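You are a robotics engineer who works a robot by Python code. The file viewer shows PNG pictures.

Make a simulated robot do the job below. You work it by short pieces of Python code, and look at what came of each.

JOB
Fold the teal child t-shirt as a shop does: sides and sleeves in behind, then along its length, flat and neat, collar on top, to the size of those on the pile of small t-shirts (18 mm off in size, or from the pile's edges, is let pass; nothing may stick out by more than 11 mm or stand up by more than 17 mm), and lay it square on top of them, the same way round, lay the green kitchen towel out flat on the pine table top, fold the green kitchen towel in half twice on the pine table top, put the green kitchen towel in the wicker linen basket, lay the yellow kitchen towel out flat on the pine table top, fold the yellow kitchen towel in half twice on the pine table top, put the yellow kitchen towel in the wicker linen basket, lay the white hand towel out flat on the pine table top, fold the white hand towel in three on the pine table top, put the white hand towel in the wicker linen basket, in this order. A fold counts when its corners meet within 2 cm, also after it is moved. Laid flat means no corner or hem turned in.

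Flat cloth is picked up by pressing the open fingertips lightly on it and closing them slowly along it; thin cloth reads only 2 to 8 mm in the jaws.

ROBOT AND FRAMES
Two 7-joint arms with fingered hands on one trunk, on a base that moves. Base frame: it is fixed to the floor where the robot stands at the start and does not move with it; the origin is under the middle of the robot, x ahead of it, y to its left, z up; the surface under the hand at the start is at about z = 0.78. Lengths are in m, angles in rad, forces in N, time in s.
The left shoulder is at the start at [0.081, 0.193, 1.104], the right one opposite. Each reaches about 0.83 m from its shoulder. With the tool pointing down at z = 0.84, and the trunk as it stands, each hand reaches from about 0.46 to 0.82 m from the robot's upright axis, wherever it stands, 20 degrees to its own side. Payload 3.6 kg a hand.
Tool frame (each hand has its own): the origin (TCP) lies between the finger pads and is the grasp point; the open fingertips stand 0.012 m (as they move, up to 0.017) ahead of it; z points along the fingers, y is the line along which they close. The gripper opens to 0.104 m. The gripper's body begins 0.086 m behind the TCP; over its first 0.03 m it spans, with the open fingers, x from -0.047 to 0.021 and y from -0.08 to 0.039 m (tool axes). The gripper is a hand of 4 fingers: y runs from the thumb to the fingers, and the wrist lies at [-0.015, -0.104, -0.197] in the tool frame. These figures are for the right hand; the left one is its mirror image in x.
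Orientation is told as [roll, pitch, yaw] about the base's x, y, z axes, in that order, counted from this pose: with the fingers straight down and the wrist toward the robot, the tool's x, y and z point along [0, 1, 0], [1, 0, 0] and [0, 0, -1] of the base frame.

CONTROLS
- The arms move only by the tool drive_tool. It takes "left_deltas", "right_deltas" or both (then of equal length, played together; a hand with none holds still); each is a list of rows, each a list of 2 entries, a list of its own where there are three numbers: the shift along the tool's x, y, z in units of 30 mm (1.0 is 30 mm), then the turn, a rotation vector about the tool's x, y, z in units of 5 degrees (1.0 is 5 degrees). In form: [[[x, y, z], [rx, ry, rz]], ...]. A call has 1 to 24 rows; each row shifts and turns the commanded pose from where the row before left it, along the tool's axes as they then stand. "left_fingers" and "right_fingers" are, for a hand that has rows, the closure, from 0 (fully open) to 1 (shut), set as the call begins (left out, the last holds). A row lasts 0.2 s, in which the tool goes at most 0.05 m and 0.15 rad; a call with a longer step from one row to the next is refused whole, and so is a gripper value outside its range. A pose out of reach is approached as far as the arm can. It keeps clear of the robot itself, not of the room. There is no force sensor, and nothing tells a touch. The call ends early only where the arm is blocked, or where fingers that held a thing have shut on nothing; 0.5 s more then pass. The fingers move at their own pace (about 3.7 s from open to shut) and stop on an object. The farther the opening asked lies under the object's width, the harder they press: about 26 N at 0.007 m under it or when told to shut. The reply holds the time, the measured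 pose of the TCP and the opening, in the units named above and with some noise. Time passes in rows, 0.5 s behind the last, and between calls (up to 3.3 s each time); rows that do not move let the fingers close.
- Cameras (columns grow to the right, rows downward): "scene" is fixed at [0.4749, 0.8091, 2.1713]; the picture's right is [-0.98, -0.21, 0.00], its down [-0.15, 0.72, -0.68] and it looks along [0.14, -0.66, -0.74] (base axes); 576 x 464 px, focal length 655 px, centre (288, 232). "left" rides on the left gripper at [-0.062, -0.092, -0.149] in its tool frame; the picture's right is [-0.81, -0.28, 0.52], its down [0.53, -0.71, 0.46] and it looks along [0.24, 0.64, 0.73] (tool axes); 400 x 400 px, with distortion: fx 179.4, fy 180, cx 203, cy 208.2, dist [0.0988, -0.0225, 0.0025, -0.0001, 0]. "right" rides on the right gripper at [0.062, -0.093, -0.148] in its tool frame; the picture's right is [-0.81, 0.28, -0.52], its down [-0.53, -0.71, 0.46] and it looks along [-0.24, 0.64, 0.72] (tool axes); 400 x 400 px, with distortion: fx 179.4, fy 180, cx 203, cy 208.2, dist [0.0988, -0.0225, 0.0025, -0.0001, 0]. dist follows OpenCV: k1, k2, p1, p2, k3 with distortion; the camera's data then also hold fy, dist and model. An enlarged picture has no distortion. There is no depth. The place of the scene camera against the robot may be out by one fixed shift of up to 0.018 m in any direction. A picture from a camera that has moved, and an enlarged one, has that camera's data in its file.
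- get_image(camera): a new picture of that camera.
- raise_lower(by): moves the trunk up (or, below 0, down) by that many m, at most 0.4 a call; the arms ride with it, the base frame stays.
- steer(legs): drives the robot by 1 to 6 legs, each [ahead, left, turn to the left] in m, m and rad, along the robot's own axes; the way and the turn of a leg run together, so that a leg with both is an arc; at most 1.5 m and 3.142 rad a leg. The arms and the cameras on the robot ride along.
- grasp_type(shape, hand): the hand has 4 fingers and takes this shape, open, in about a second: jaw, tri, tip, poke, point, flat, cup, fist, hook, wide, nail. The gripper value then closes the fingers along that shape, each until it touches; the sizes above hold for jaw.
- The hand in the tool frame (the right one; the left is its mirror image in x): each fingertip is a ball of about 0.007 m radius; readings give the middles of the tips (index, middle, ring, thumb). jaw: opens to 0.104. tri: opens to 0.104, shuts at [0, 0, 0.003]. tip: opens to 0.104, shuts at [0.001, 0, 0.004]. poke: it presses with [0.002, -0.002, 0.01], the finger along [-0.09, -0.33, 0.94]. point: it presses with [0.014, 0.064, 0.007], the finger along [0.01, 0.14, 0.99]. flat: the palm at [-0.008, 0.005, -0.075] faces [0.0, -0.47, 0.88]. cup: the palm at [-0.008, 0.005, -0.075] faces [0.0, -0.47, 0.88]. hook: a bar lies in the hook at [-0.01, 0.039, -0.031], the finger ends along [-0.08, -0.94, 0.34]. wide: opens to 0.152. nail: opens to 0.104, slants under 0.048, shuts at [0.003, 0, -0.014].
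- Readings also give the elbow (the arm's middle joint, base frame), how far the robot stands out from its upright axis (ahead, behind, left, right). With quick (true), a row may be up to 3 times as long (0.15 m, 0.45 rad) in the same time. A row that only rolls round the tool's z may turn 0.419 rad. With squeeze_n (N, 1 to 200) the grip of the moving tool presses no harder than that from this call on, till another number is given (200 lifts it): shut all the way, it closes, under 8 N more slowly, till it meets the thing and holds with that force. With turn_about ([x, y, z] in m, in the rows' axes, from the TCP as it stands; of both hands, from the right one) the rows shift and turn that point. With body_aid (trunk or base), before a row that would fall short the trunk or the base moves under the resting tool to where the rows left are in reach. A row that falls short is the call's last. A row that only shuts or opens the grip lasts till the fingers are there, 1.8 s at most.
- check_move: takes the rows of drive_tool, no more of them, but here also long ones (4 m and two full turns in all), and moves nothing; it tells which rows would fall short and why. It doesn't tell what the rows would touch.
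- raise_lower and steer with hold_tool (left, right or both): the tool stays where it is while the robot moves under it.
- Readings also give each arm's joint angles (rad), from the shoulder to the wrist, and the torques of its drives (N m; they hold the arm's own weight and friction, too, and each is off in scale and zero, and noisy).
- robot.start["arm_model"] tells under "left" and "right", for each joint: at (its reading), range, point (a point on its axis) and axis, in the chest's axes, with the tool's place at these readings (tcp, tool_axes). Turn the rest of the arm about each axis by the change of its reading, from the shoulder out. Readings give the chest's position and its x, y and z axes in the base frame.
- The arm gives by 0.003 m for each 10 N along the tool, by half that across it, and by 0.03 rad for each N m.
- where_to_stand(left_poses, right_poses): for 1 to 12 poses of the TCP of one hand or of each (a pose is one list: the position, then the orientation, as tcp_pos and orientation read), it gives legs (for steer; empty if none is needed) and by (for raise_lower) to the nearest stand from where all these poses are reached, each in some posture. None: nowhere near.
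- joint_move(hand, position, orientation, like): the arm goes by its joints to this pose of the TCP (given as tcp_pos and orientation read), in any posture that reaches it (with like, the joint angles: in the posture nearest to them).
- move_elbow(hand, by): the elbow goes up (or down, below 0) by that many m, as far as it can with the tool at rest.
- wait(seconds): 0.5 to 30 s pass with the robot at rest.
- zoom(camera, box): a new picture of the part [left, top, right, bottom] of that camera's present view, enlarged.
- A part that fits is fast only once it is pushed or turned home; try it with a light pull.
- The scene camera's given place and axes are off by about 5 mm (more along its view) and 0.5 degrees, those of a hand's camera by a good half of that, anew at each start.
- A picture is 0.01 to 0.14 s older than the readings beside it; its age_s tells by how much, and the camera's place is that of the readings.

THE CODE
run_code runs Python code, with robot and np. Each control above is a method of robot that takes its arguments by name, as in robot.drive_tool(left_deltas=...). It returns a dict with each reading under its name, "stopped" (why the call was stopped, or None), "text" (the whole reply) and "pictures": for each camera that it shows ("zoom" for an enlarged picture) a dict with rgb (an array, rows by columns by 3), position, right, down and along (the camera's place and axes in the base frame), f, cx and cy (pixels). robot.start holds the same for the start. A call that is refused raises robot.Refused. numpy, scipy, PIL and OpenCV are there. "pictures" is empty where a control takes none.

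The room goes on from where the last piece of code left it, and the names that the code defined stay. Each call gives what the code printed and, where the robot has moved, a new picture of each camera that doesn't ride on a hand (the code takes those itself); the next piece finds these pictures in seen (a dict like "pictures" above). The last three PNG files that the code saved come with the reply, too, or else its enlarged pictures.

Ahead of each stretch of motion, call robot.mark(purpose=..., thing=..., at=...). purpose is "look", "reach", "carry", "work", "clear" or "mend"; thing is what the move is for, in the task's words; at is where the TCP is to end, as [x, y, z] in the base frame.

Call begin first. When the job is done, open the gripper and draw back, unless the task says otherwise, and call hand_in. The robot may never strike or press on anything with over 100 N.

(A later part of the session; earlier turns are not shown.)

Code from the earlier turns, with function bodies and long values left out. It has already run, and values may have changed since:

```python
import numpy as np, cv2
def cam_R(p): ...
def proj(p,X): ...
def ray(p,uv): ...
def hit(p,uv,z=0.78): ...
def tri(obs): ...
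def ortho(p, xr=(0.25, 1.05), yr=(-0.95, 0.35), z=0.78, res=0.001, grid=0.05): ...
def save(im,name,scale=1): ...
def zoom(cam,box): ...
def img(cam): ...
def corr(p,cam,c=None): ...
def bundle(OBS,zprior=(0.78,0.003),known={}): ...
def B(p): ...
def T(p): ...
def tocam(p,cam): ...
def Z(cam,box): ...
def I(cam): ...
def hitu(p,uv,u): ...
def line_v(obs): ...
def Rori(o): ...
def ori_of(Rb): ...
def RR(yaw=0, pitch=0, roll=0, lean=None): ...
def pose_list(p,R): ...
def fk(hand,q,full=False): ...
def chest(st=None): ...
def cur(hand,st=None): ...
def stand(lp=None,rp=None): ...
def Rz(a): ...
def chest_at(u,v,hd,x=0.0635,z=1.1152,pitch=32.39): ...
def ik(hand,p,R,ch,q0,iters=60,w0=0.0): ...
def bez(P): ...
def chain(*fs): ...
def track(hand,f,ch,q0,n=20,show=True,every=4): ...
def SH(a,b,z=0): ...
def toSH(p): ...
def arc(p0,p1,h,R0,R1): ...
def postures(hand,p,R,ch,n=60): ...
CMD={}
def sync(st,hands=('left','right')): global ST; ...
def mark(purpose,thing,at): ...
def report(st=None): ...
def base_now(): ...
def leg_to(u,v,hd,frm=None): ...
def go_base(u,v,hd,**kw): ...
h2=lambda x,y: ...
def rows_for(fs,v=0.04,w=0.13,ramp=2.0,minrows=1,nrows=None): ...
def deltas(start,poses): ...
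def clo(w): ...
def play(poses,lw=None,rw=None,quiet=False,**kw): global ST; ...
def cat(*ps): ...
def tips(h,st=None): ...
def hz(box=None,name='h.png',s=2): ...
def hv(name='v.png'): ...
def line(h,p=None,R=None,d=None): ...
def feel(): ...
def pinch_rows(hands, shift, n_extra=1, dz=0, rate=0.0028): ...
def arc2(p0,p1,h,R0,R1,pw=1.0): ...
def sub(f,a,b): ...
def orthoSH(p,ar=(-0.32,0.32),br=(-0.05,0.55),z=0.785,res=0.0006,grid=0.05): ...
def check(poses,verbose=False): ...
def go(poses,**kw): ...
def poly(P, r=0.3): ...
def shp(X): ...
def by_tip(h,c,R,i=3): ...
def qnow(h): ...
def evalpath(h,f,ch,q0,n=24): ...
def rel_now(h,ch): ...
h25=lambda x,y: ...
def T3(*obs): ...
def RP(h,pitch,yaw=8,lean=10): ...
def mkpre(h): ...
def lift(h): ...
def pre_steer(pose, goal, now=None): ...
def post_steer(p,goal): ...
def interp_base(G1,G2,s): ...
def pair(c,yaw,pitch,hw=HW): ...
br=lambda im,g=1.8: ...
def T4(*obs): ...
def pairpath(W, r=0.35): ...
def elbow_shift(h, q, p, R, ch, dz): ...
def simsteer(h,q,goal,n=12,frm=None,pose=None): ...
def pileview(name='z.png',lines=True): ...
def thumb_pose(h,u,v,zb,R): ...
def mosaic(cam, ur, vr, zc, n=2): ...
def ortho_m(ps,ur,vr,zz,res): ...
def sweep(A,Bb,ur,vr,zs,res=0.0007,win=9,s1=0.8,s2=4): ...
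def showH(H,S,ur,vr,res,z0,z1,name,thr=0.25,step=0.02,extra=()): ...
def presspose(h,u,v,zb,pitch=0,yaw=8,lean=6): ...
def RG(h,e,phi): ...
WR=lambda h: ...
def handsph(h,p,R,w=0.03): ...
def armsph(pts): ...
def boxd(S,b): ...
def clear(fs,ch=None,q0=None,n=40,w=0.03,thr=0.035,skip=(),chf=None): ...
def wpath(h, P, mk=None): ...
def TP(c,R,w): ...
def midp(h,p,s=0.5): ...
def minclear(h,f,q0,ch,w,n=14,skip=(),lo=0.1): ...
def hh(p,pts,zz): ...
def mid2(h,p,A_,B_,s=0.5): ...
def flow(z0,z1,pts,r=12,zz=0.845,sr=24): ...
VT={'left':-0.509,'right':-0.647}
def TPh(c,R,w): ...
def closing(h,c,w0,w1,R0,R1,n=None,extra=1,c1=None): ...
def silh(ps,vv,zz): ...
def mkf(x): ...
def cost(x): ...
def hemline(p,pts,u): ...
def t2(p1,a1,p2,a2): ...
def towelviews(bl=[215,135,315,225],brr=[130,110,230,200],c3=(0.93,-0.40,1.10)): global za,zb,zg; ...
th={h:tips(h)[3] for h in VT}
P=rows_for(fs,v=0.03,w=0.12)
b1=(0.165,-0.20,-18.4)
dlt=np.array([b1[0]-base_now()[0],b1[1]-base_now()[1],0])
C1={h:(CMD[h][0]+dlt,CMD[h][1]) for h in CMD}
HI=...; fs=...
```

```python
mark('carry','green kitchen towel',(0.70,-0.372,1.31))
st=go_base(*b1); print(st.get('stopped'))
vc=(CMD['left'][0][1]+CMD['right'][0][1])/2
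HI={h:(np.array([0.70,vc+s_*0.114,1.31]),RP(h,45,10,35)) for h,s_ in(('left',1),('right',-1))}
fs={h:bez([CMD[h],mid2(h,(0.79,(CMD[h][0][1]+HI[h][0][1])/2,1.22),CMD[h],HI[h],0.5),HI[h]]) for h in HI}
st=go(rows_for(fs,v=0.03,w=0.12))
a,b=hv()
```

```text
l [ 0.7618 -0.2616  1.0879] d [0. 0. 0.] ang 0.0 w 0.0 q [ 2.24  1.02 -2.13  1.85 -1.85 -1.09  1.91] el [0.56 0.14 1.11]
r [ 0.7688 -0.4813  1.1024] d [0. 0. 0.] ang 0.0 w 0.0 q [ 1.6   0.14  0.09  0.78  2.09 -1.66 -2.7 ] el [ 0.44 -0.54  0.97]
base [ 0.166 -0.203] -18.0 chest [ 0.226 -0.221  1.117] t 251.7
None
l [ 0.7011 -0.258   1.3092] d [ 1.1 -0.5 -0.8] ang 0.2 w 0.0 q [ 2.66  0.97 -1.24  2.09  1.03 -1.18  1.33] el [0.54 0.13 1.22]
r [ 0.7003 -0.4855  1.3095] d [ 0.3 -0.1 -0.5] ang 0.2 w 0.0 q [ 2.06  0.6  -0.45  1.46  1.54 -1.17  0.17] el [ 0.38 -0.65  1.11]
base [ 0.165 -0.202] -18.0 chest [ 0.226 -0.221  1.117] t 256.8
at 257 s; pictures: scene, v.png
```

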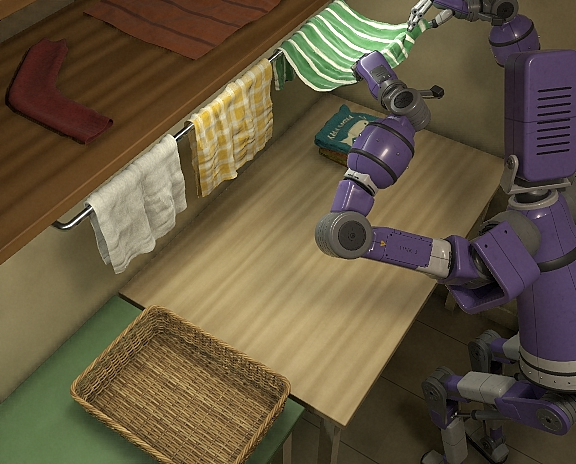

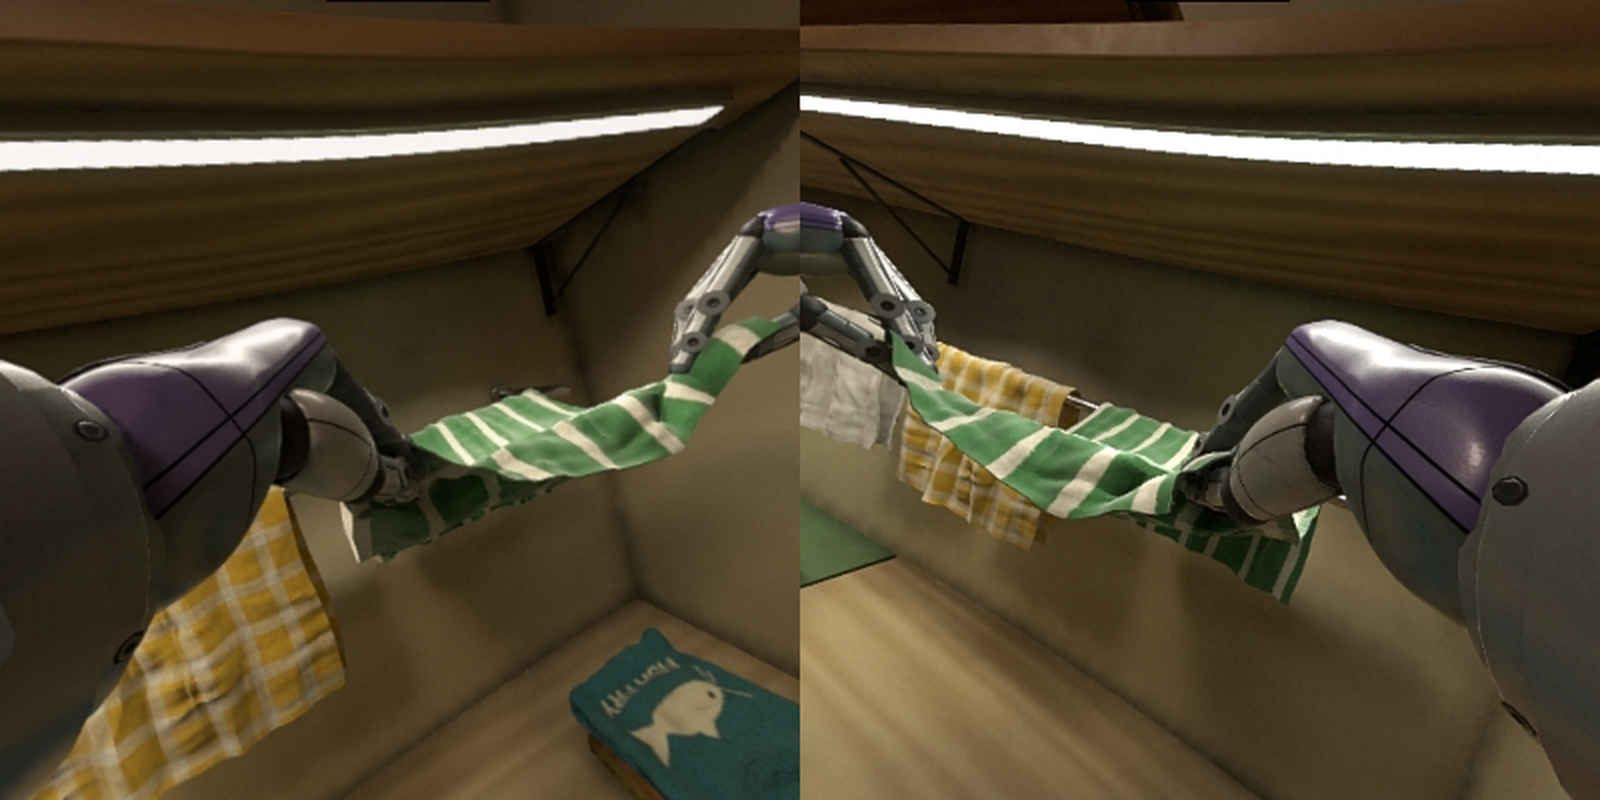

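```python
b2=(-0.07,-0.125,-14); b3=(-0.10,-0.10,0)
mark('carry','green kitchen towel',(0.46,-0.10,1.31))
st=robot.steer(legs=[leg_to(*b2),leg_to(*b3,frm=b2)]); sync(st); report(); print(st.get('stopped'))
a,b=hv()
```

```text
l [0.4262 0.013  1.3093] d [0. 0. 0.] ang 0.0 w 0.0 q [ 2.66  0.97 -1.24  2.09  1.04 -1.18  1.33] el [0.15 0.33 1.22]
r [ 0.496  -0.2037  1.3096] d [0. 0. 0.] ang 0.0 w 0.0 q [ 2.06  0.6  -0.45  1.46  1.54 -1.17  0.17] el [ 0.25 -0.46  1.11]
base [-0.103 -0.102] -0.2 chest [-0.037 -0.099  1.117] t 259.8
None
at 261 s; pictures: scene, v.png
```

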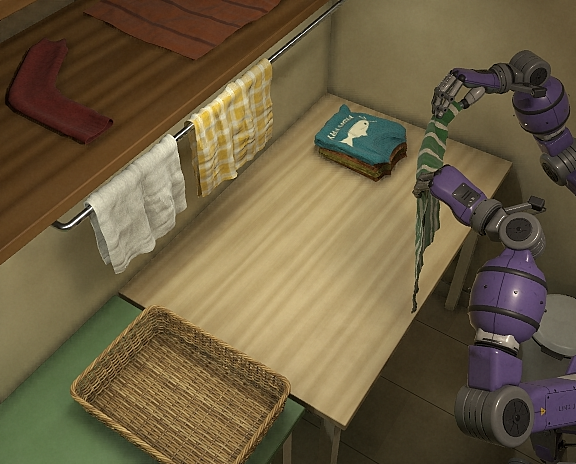

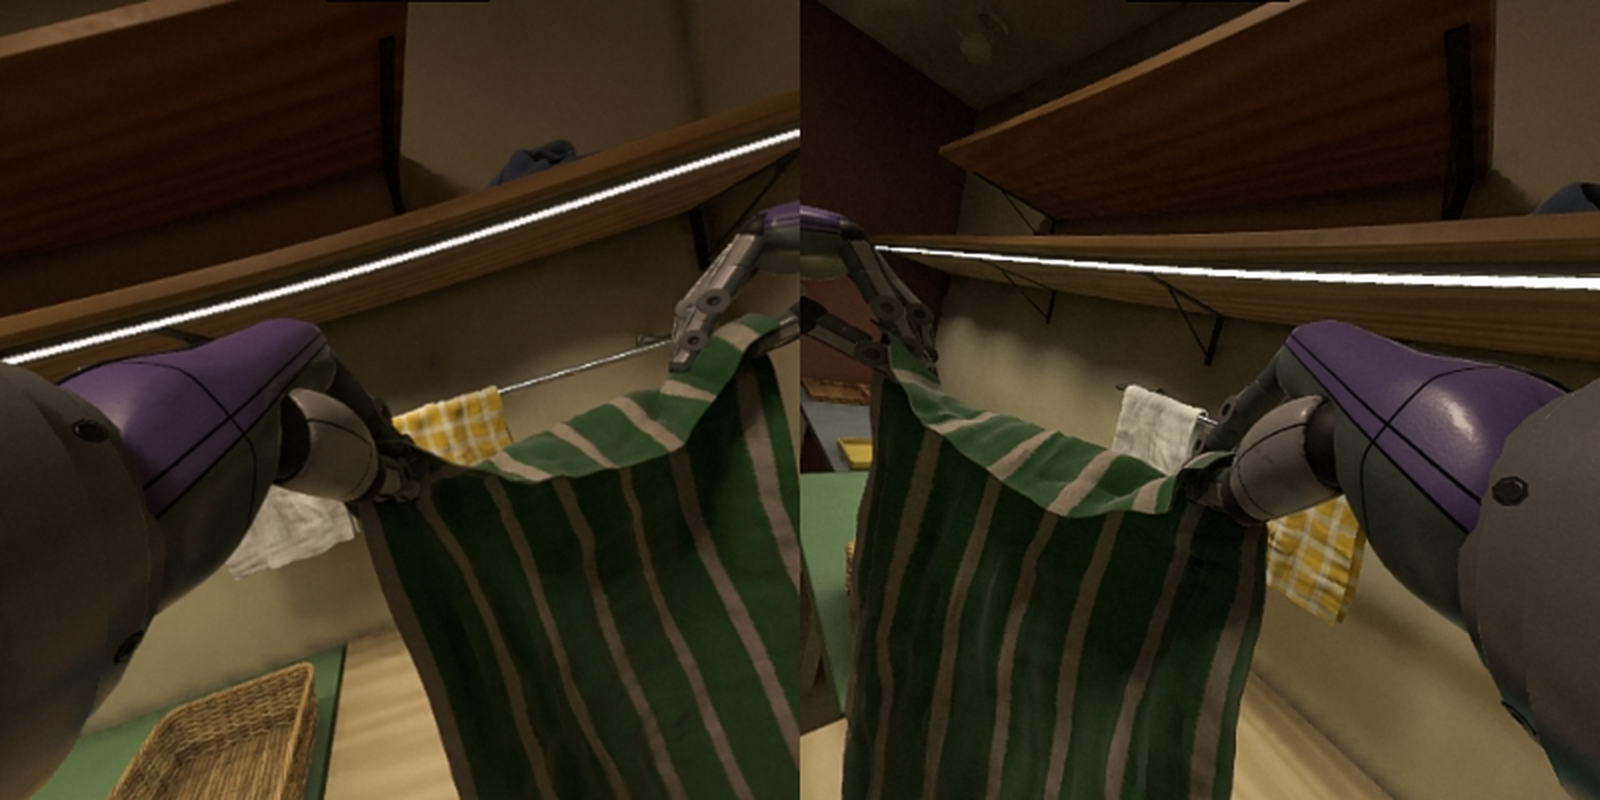

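```python
z=pileview(lines=False)
s=I('scene'); print('bottom-left', hitu(s,[(415,312)],0.415).round(3), hitu(s,[(415,312)],0.43).round(3))
pts=[((508,478),(138,437)),((572,475),(194,477)),((620,468),(255,513)),((684,447),(355,512))]
# stripes along the hem: left cam, right cam
for l,r in [((470,466),(128,420)),((527,481),(193,474)),((605,470),(258,513)),((680,450),(345,513))]:
    print(T4((a,(l[0]/2,l[1]/2)),(b,(r[0]/2,r[1]/2))))
ch=chest_at(0,0,0)
q=qnow('right')
for pt in (0,15,30,45,55):
    ok=[]
    for uu in np.arange(0.28,0.86,0.02):
        R=RP('right',pt,8,8); p=np.array([uu,-0.125,0.80])
        w=p+R@WR('right'); sh=np.array([0.081,-0.193,1.104]); d=np.linalg.norm(w-sh)
        if 0.25<d<0.59:
            ps=postures('right',p,R,ch,6); ps=[x for x in ps if x[1][3][2]>0.9]
            if ps: ok.append(round(uu,2))
    print(pt,ok[0],ok[-1])
```

```text
bottom-left [[ 0.415 -0.059  0.824]] [[ 0.43  -0.116  0.747]]
(array([ 0.4336, -0.0243,  1.2973]), [[3.8, 7.3], [3.5, -6.1]])
(array([ 0.4623, -0.0602,  1.2715]), [[3.2, 5.0], [3.0, -4.9]])
(array([ 0.4778, -0.1146,  1.2627]), [[1.4, 1.9], [1.3, -2.2]])
(array([ 0.4907, -0.1675,  1.2715]), [[-5.2, -7.3], [-5.0, 9.3]])
0 0.42 0.74
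15 0.44 0.78
30 0.44 0.82
45 0.38 0.82
55 0.28 0.8
at 264 s; pictures: z.png
```

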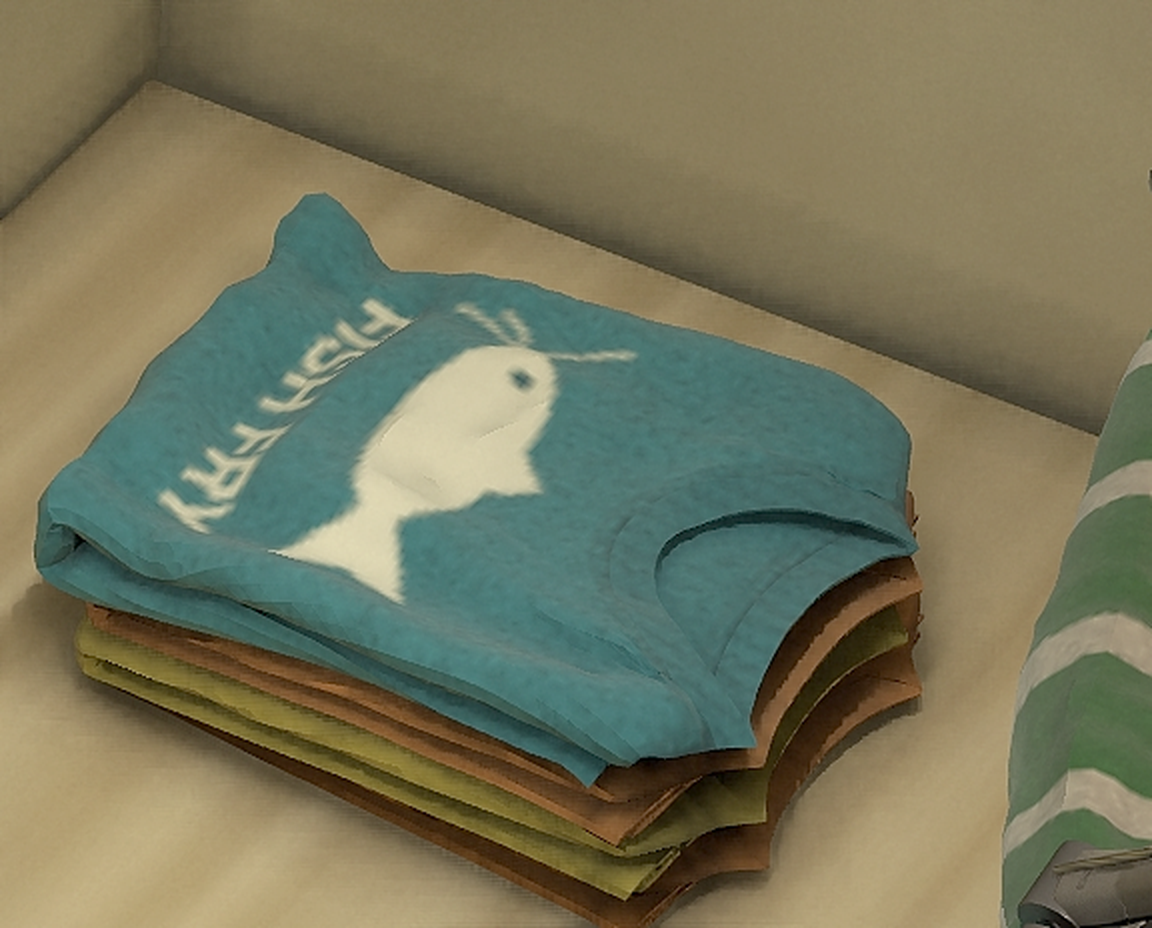

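```python
VC=-0.10; HWt=0.121
def PP(u,z,pitch,yaw=0,lean=42,hw=None,vc=None): return {h:(np.array([u,(VC if vc is None else vc)+s_*(hw or HWt),z]),RP(h,pitch,yaw,lean)) for h,s_ in(('left',1),('right',-1))}
def ppath(L,r=0.35,start=True): return {h:poly(([CMD[h]] if start else [])+[x[h] for x in L],r) for h in('left','right')}
fs=ppath([PP(0.385,1.29,25),PP(0.385,1.17,15),PP(0.56,0.96,5)],0.45)
q1=clear(fs,w=0.0,thr=0.04,skip=('green',))
P=rows_for(fs,v=0.03,w=0.12); print(len(P['left']),check(P))
clear(ppath([PP(0.825,0.96,5),PP(0.87,0.87,0),PP(0.915,0.812,0)],start=False),ch=chest_at(0.165,-0.1,0),q0=q1,w=0,skip=('green',))
```

```text
left err 0.0 margin 0.3 (0.0, 1) q [ 2.02  0.89 -1.46  1.55  1.54 -0.59  0.86] el [0.2  0.32 1.08] | 
right err 0.0 margin 0.36 (0.68, 4) q [ 1.54  0.71 -0.69  1.55  1.23 -0.99  0.75] el [ 0.2  -0.48  0.99] | 
  arms apart 0.197@0.00 #0 #0
19 True
left err 0.0 margin 0.3 (1.0, 4) q [ 1.77  0.39 -1.24  0.6   1.96 -0.68  0.02] el [0.53 0.19 1.01] | table 0.005@1.00#2
right err 0.0 margin 0.3 (1.0, 4) q [ 1.64  0.31 -0.69  0.6   1.44 -0.84  0.05] el [ 0.52 -0.37  0.98] | table 0.005@1.00#2
  arms apart 0.214@0.07 #0 #0
at 264 s; pictures: scene
```

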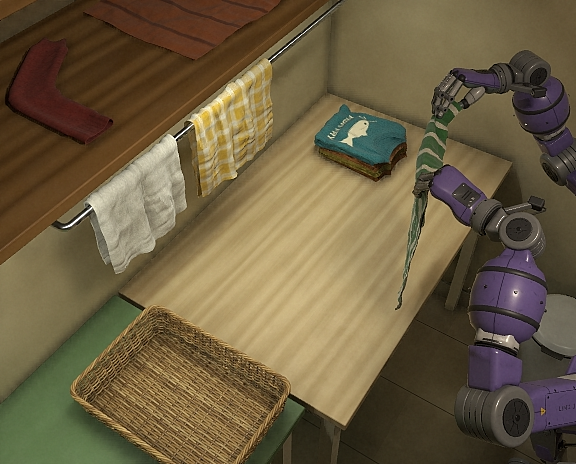

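```python
mark('work','green kitchen towel',(0.915,-0.10,0.812))
fs=ppath([PP(0.375,1.305,25),PP(0.375,1.15,15),PP(0.56,0.97,5)],0.35)
st=go(rows_for(fs,v=0.024,w=0.12))
a,b=hv()
```

```text
l [0.5602 0.0212 0.9696] d [ 0.2  0.2 -0.4] ang 0.3 w 0.0 q [ 1.98  0.88 -1.37  1.55  1.52 -0.64  0.85] el [0.2  0.32 1.08]
r [ 0.5598 -0.2211  0.9696] d [-0.2 -0.1 -0.4] ang 0.2 w 0.0 q [ 1.55  0.7  -0.67  1.55  1.22 -1.02  0.76] el [ 0.2  -0.48  0.99]
base [-0.103 -0.102] -0.0 chest [-0.037 -0.099  1.117] t 269.5
at 270 s; pictures: scene, v.png
```

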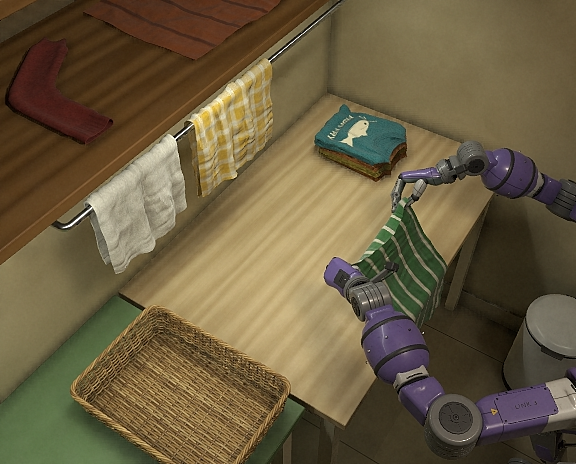

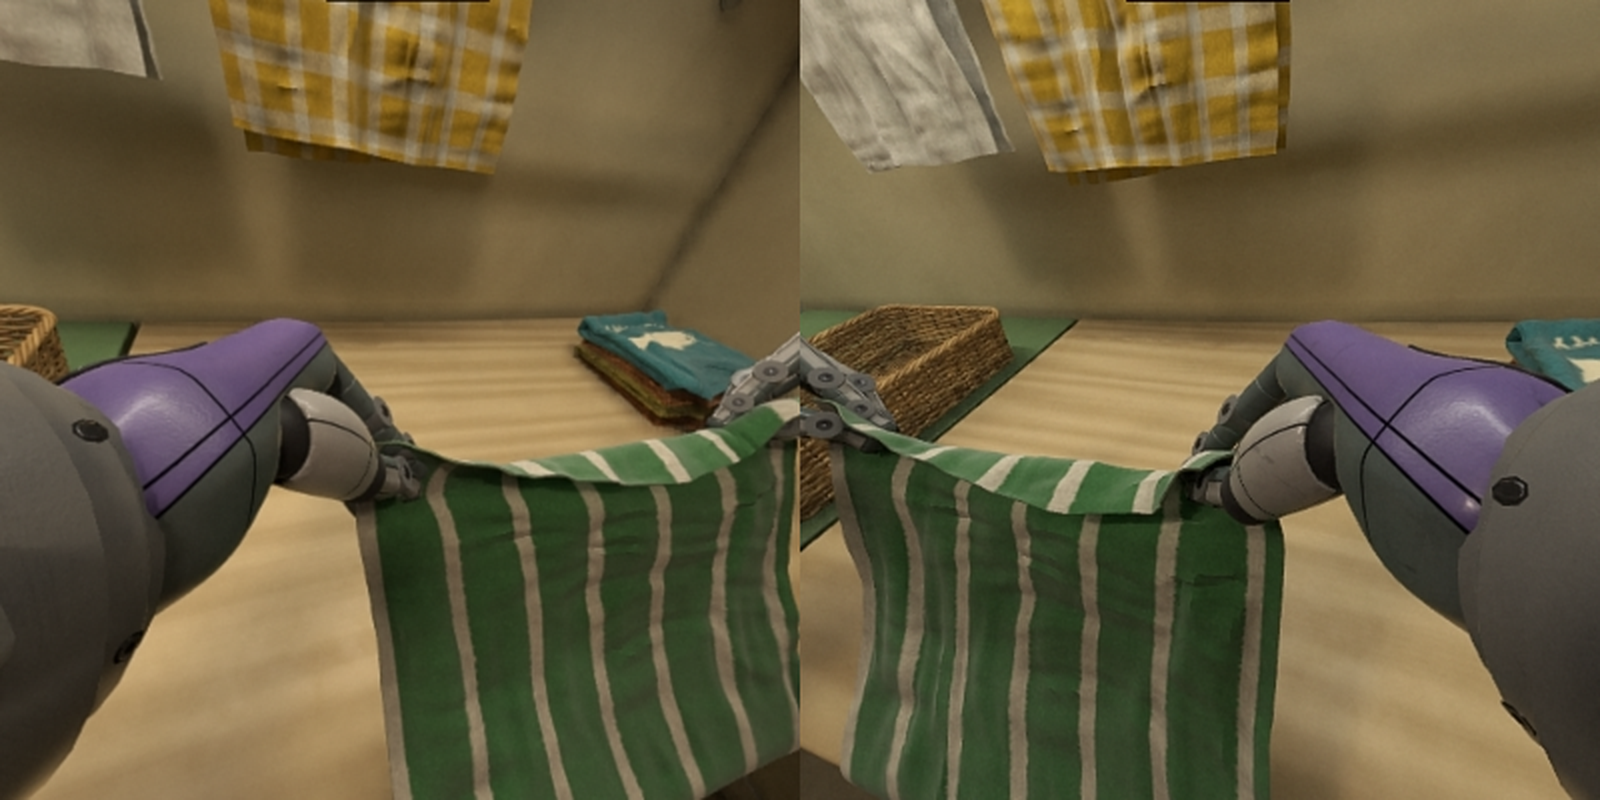

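```python
HWt=0.124
fs=ppath([PP(0.565,0.955,-32,yaw=0,lean=42)])
q1=clear(fs,w=0.0,thr=0.04,skip=('green',))
st=go(rows_for(fs,v=0.024,w=0.12))
a,b=hv()
```

```text
left err 0.0 margin 0.52 (1.0, 4) q [ 2.09  0.51 -1.37  0.82  1.91 -1.31  0.68] el [0.27 0.22 1.1 ] | 
right err 0.0 margin 0.47 (1.0, 6) q [ 1.9   0.42 -0.79  0.81  1.42 -1.53  0.7 ] el [ 0.27 -0.4   1.06] | 
  arms apart 0.214@0.00 #0 #0
l [0.5647 0.0239 0.955 ] d [-0.3 -0.1  0. ] ang 0.2 w 0.0 q [ 2.08  0.51 -1.35  0.82  1.89 -1.33  0.69] el [0.27 0.22 1.1 ]
r [ 0.5646 -0.224   0.9552] d [-0.4  0.   0.2] ang 0.1 w 0.0 q [ 1.89  0.42 -0.78  0.82  1.41 -1.54  0.7 ] el [ 0.27 -0.4   1.06]
base [-0.103 -0.102] -0.0 chest [-0.037 -0.099  1.117] t 271.9
at 273 s; pictures: scene, v.png
```

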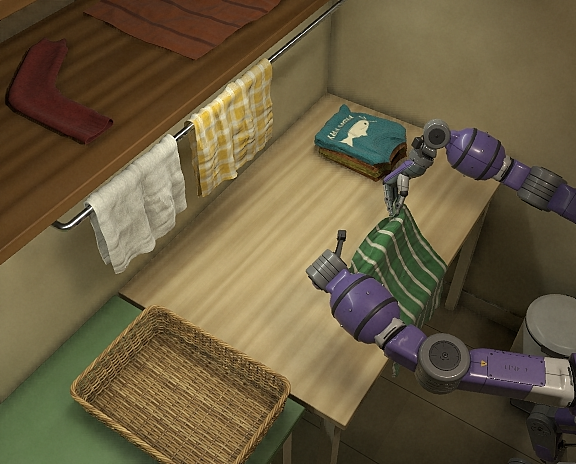

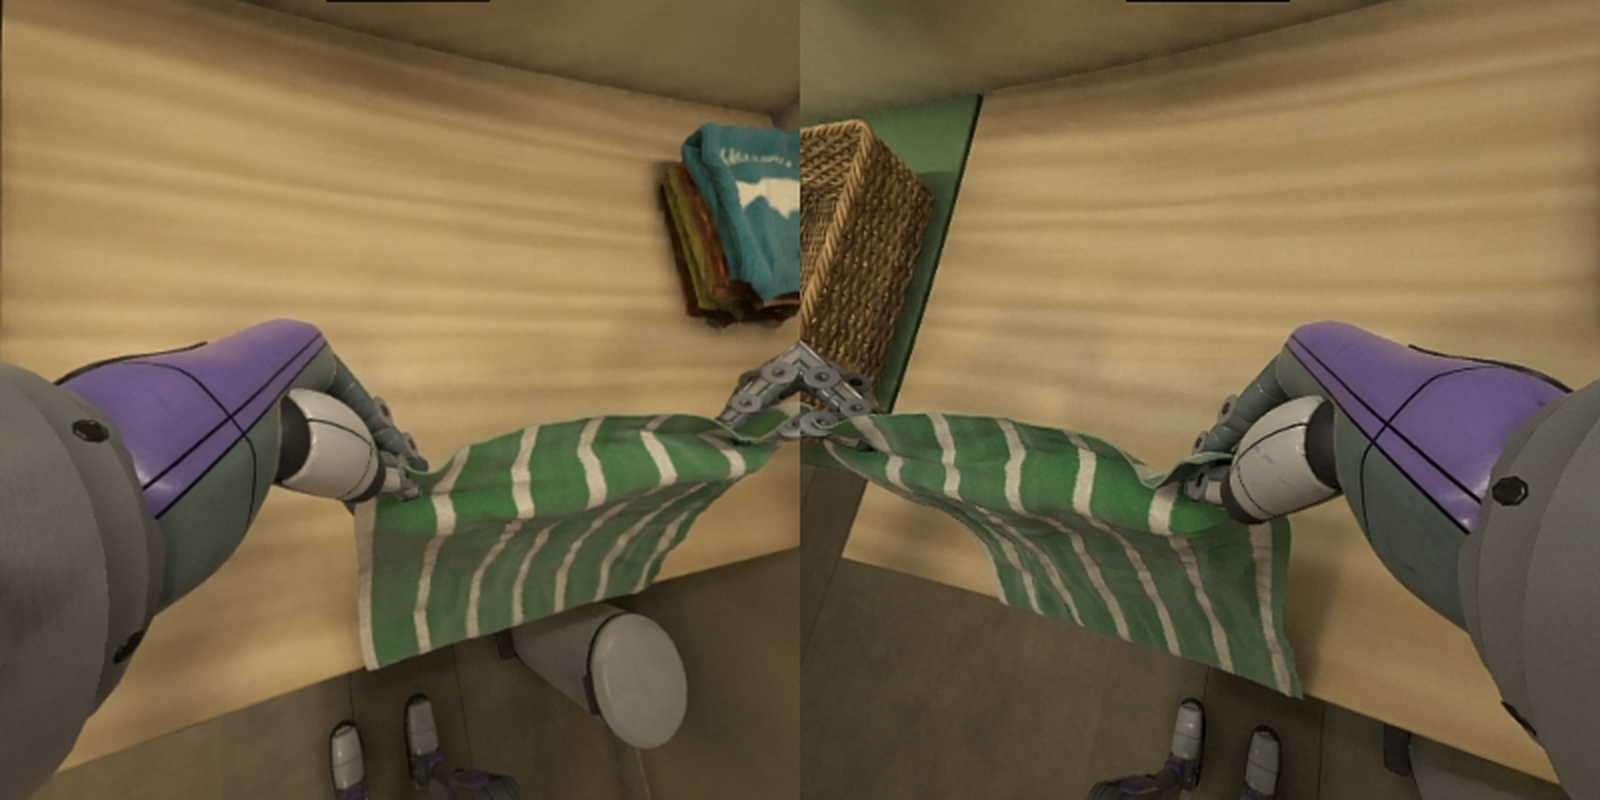

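```python
st=go_base(0.168,-0.10,0); print(st.get('stopped'))
fs=ppath([PP(0.855,0.89,-22),PP(0.895,0.835,-10)],0.4)
q1=clear(fs,w=0.0,thr=0.04,skip=('green',))
st=go(rows_for(fs,v=0.02,w=0.12))
a,b=hv()
def tv(ur=(0.38,1.02),vr=(-0.36,0.16),zz=0.783,name='o.png',res=0.0007):
    global zt
    s=I('scene'); P=np.array([[u,v,zz] for u in ur for v in vr]); uv=proj(s,P); l,t=uv.min(0); r,bt=uv.max(0)
    zt=Z('scene',[int(max(l,0)),int(max(t,0)),int(min(r,576)),int(min(bt,464))]); save(br(ortho(zt,ur,vr,zz,res,0.05),1.15),name); return zt
zt=tv()
```

```text
l [0.8431 0.0291 0.9545] d [0. 0. 0.] ang 0.0 w 0.0 q [ 2.08  0.51 -1.35  0.82  1.88 -1.32  0.69] el [0.54 0.23 1.1 ]
r [ 0.8438 -0.2189  0.9545] d [0. 0. 0.] ang 0.0 w 0.0 q [ 1.89  0.42 -0.78  0.82  1.41 -1.54  0.7 ] el [ 0.55 -0.4   1.06]
base [ 0.176 -0.097] -0.0 chest [ 0.242 -0.096  1.117] t 274.8
None
left err 0.0 margin 0.51 (1.0, 4) q [ 1.82  0.49 -1.28  0.81  1.82 -0.82  0.36] el [0.53 0.22 1.02] | table 0.027@1.00#2, yellow 0.023@0.00#10, white 0.039@0.00#11
right err 0.0 margin 0.47 (0.0, 6) q [ 1.63  0.41 -0.72  0.81  1.36 -1.03  0.35] el [ 0.53 -0.39  0.98] | table 0.027@1.00#2
  arms apart 0.220@0.00 #0 #0
l [0.8949 0.0236 0.8346] d [-0.1 -0.4 -0.4] ang 0.4 w 0.0 q [ 1.8   0.48 -1.24  0.8   1.78 -0.84  0.36] el [0.53 0.22 1.02]
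r [ 0.8952 -0.2234  0.8359] d [0.2 0.6 0.9] ang 0.3 w 0.0 q [ 1.63  0.4  -0.7   0.81  1.33 -1.04  0.35] el [ 0.53 -0.39  0.98]
base [ 0.176 -0.097] -0.0 chest [ 0.242 -0.096  1.117] t 277.4
at 278 s; pictures: scene, v.png, o.png
```

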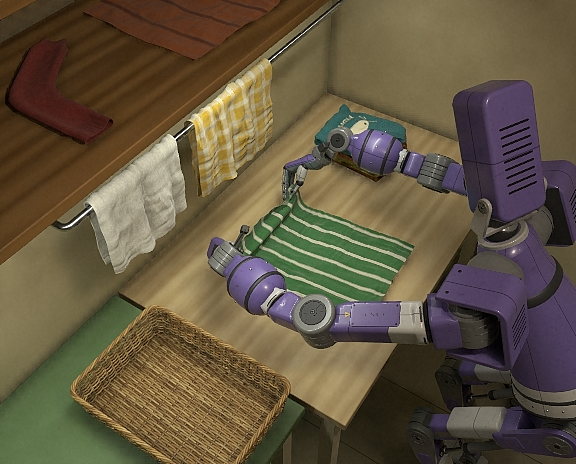

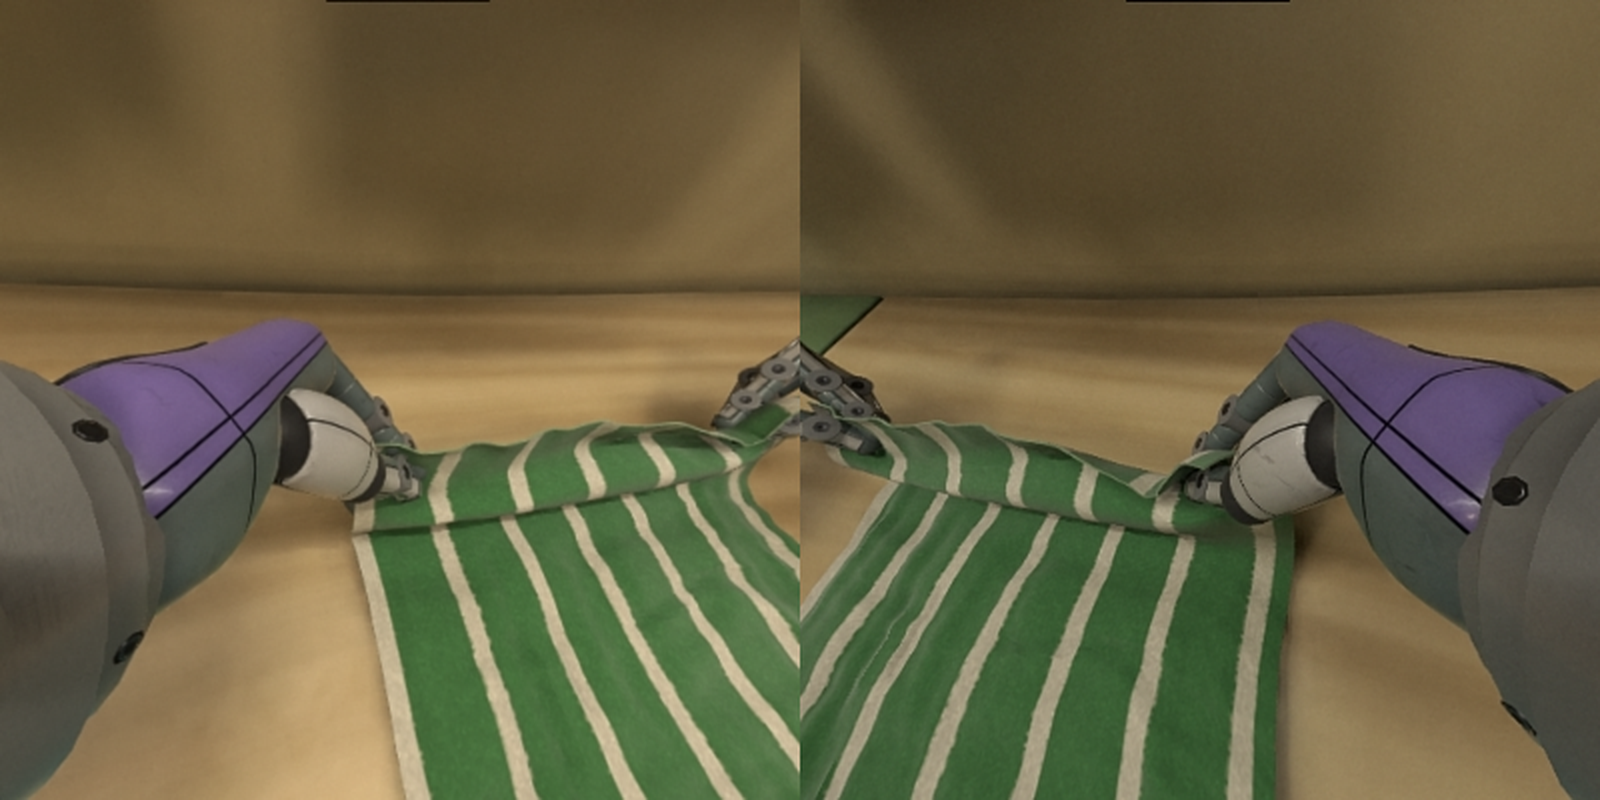

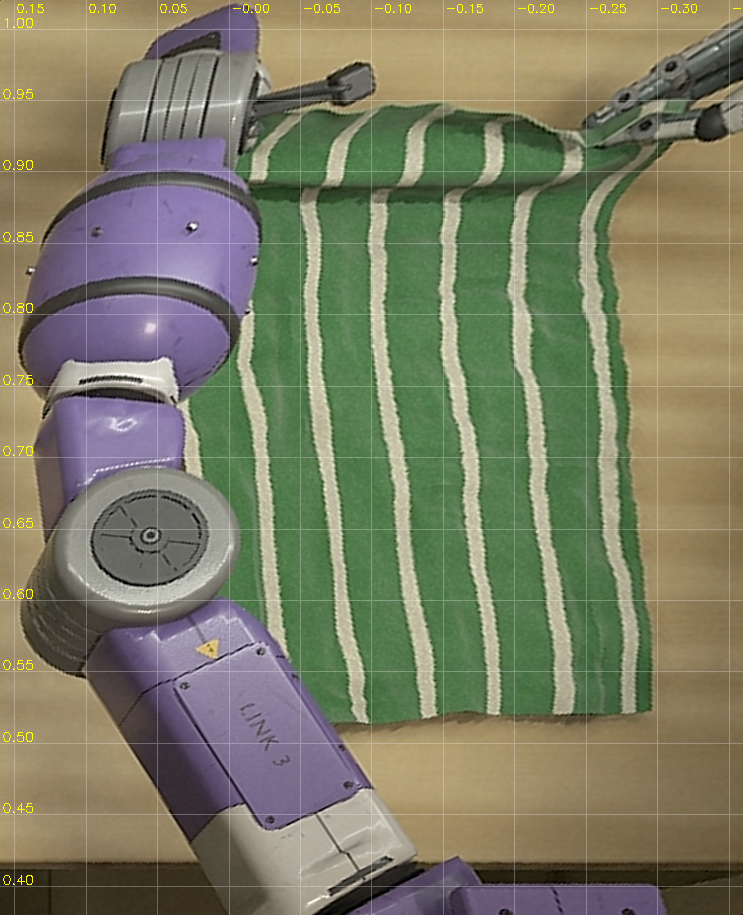

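```python
st=go_base(0.228,-0.108,0); print(st.get('stopped'))
VC=-0.113
fs=ppath([PP(0.958,0.825,-10),PP(0.963,0.811,-10)],0.4)
q1=clear(fs,w=0.0,thr=0.04,skip=('green',))
st=go(rows_for(fs,v=0.01,w=0.12))
a,b=hv(); zt=tv(ur=(0.45,1.08))
```

```text
l [0.946  0.0142 0.8356] d [0. 0. 0.] ang 0.0 w 0.0 q [ 1.8   0.48 -1.24  0.8   1.78 -0.84  0.36] el [0.58 0.21 1.02]
r [ 0.9466 -0.233   0.8354] d [0. 0. 0.] ang 0.0 w 0.0 q [ 1.63  0.4  -0.7   0.81  1.33 -1.04  0.35] el [ 0.58 -0.4   0.98]
base [ 0.227 -0.104] 0.2 chest [ 0.293 -0.106  1.117] t 279.1
None
left err 0.0 margin 0.19 (1.0, 4) q [ 1.8   0.33 -1.18  0.49  1.84 -0.86  0.14] el [0.6  0.16 1.02] | table 0.003@1.00#2, yellow 0.037@0.00#12
right err 0.0 margin 0.19 (1.0, 4) q [ 1.7   0.29 -0.67  0.49  1.38 -1.    0.13] el [ 0.6  -0.37  1.  ] | table 0.003@1.00#2
  arms apart 0.219@0.00 #0 #0
l [0.9627 0.0107 0.8108] d [-0.3 -0.3 -0.2] ang 0.2 w 0.0 q [ 1.8   0.33 -1.17  0.49  1.83 -0.87  0.15] el [0.6  0.16 1.02]
r [ 0.9631 -0.2365  0.8116] d [0.1 0.5 0.6] ang 0.2 w 0.0 q [ 1.7   0.29 -0.66  0.5   1.37 -1.    0.14] el [ 0.6  -0.37  1.  ]
base [ 0.227 -0.104] 0.2 chest [ 0.293 -0.106  1.117] t 281.0
at 281 s; pictures: scene, v.png, o.png
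```

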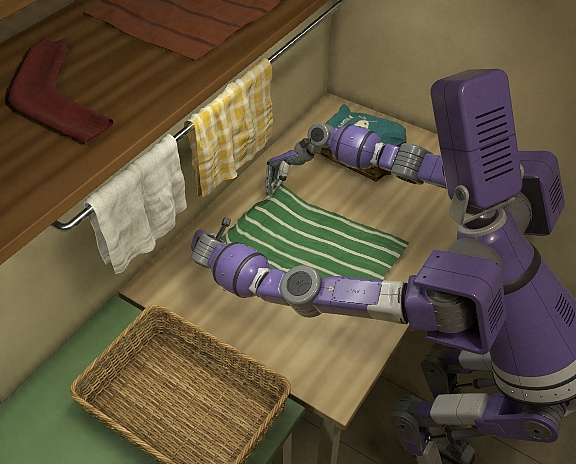

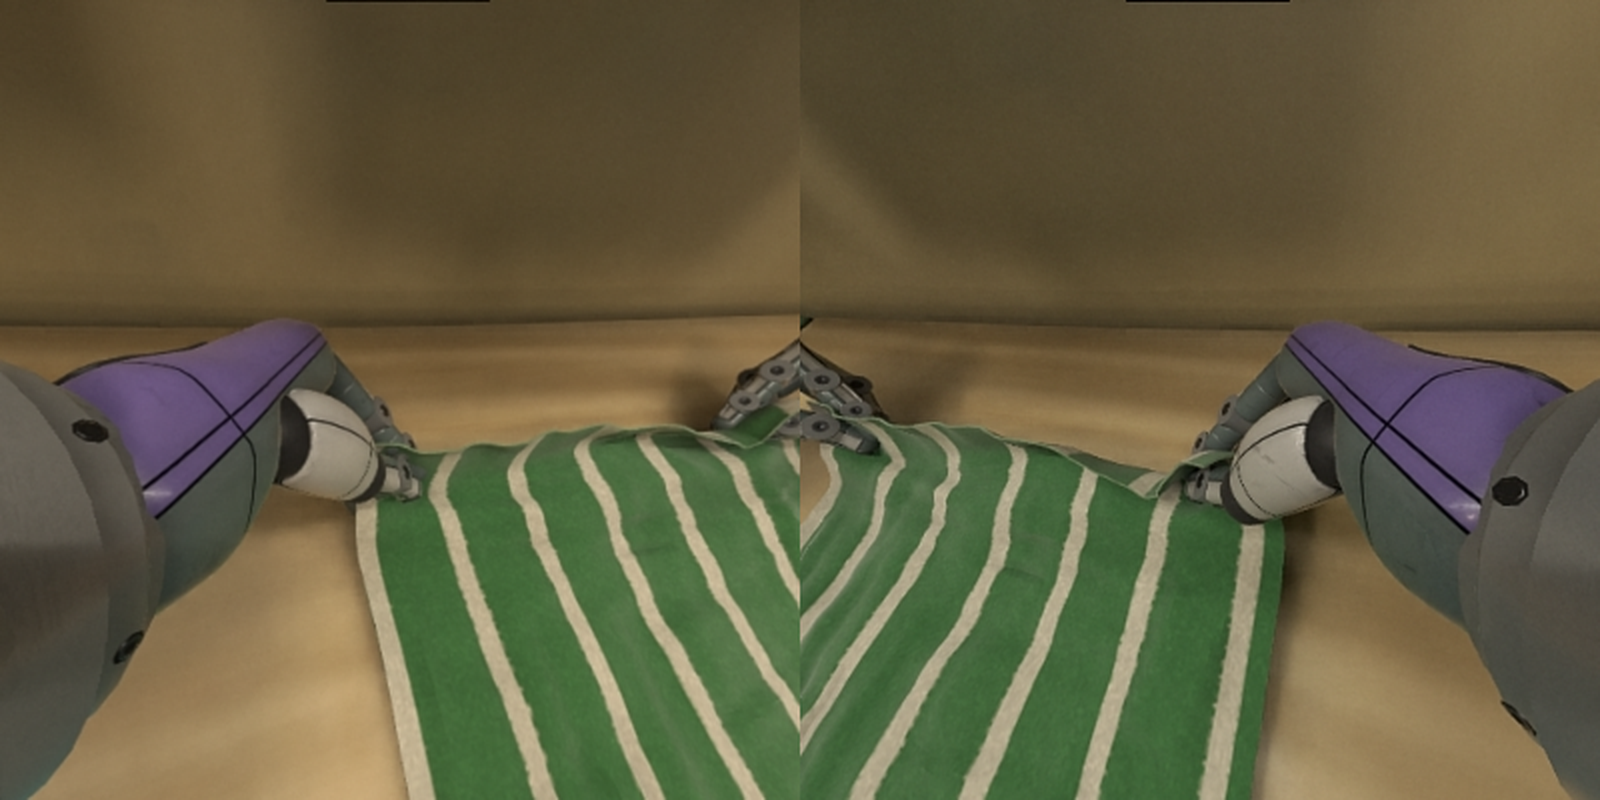

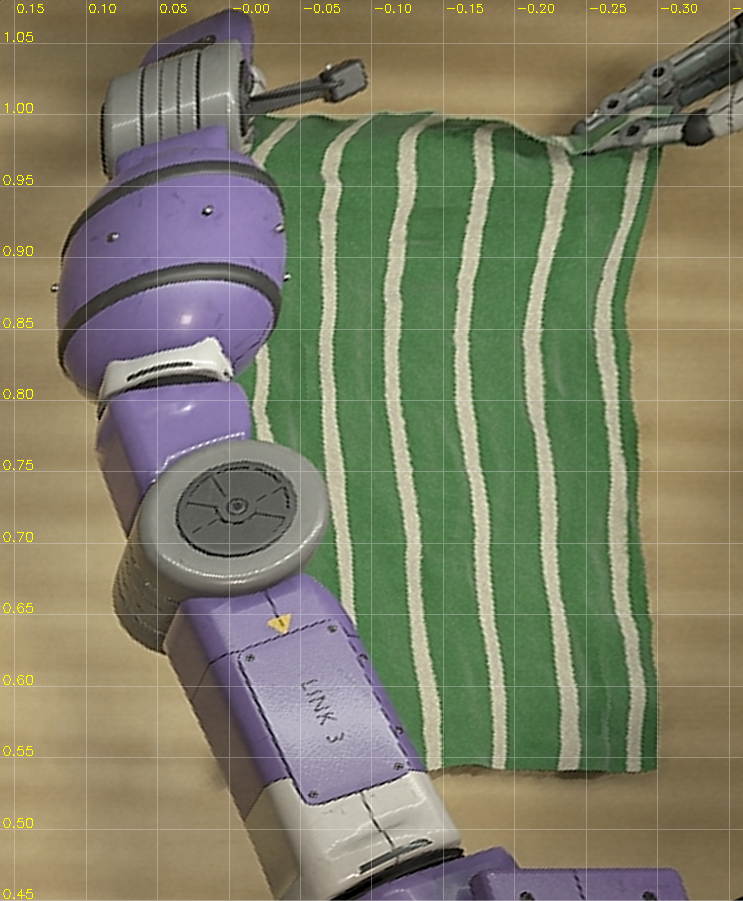

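```python
th={h:tips(h)[3] for h in VT}; print(th)
mark('clear','green kitchen towel',(0.985,-0.113,0.81))
P={h:closing(h,th[h],0.0,0.04,CMD[h][1],RP(h,12,0,24),n=8,extra=1,c1=th[h]+[0.004,0,-0.008]) for h in VT}
st=go(P,lw=0.04,rw=0.04); feel()
a,b=hv(); zt=tv(ur=(0.45,1.08))
```

```text
{'left': array([0.96080979, 0.00927315, 0.80846298]), 'right': array([ 0.96192902, -0.23402957,  0.81131737])}
l [0.991  0.0096 0.809 ] d [-0.4 -0.9  0.1] ang 0.3 w 0.0402 q [ 1.82  0.47 -1.47  0.92  1.28 -0.43  0.63] el [0.59 0.2  1.02]
r [ 0.9929 -0.2357  0.8119] d [ 0.4 -0.4  0.1] ang 0.2 w 0.0413 q [ 1.57  0.39 -0.8   0.92  0.98 -0.68  0.36] el [ 0.57 -0.4   0.96]
base [ 0.227 -0.104] 0.2 chest [ 0.293 -0.107  1.117] t 283.8
l tips [[-6.1, 27.0, 3.9], [11.3, 26.6, 4.8], [28.2, 27.7, -0.7], [-0.1, -27.0, 2.7]] tq [19.03, 1.58, 4.98, 1.48, 0.17, 0.84, 0.13] tipz [0.8066 0.7988 0.7971 0.794 ]
r tips [[6.9, 27.1, 3.5], [-12.1, 27.2, 3.8], [-28.1, 28.2, 0.7], [-0.6, -27.7, 3.1]] tq [15.57, 1.08, 3.63, 5.66, 0.15, 0.85, 0.07] tipz [0.8103 0.8024 0.799  0.796 ]
at 284 s; pictures: scene, v.png, o.png
```

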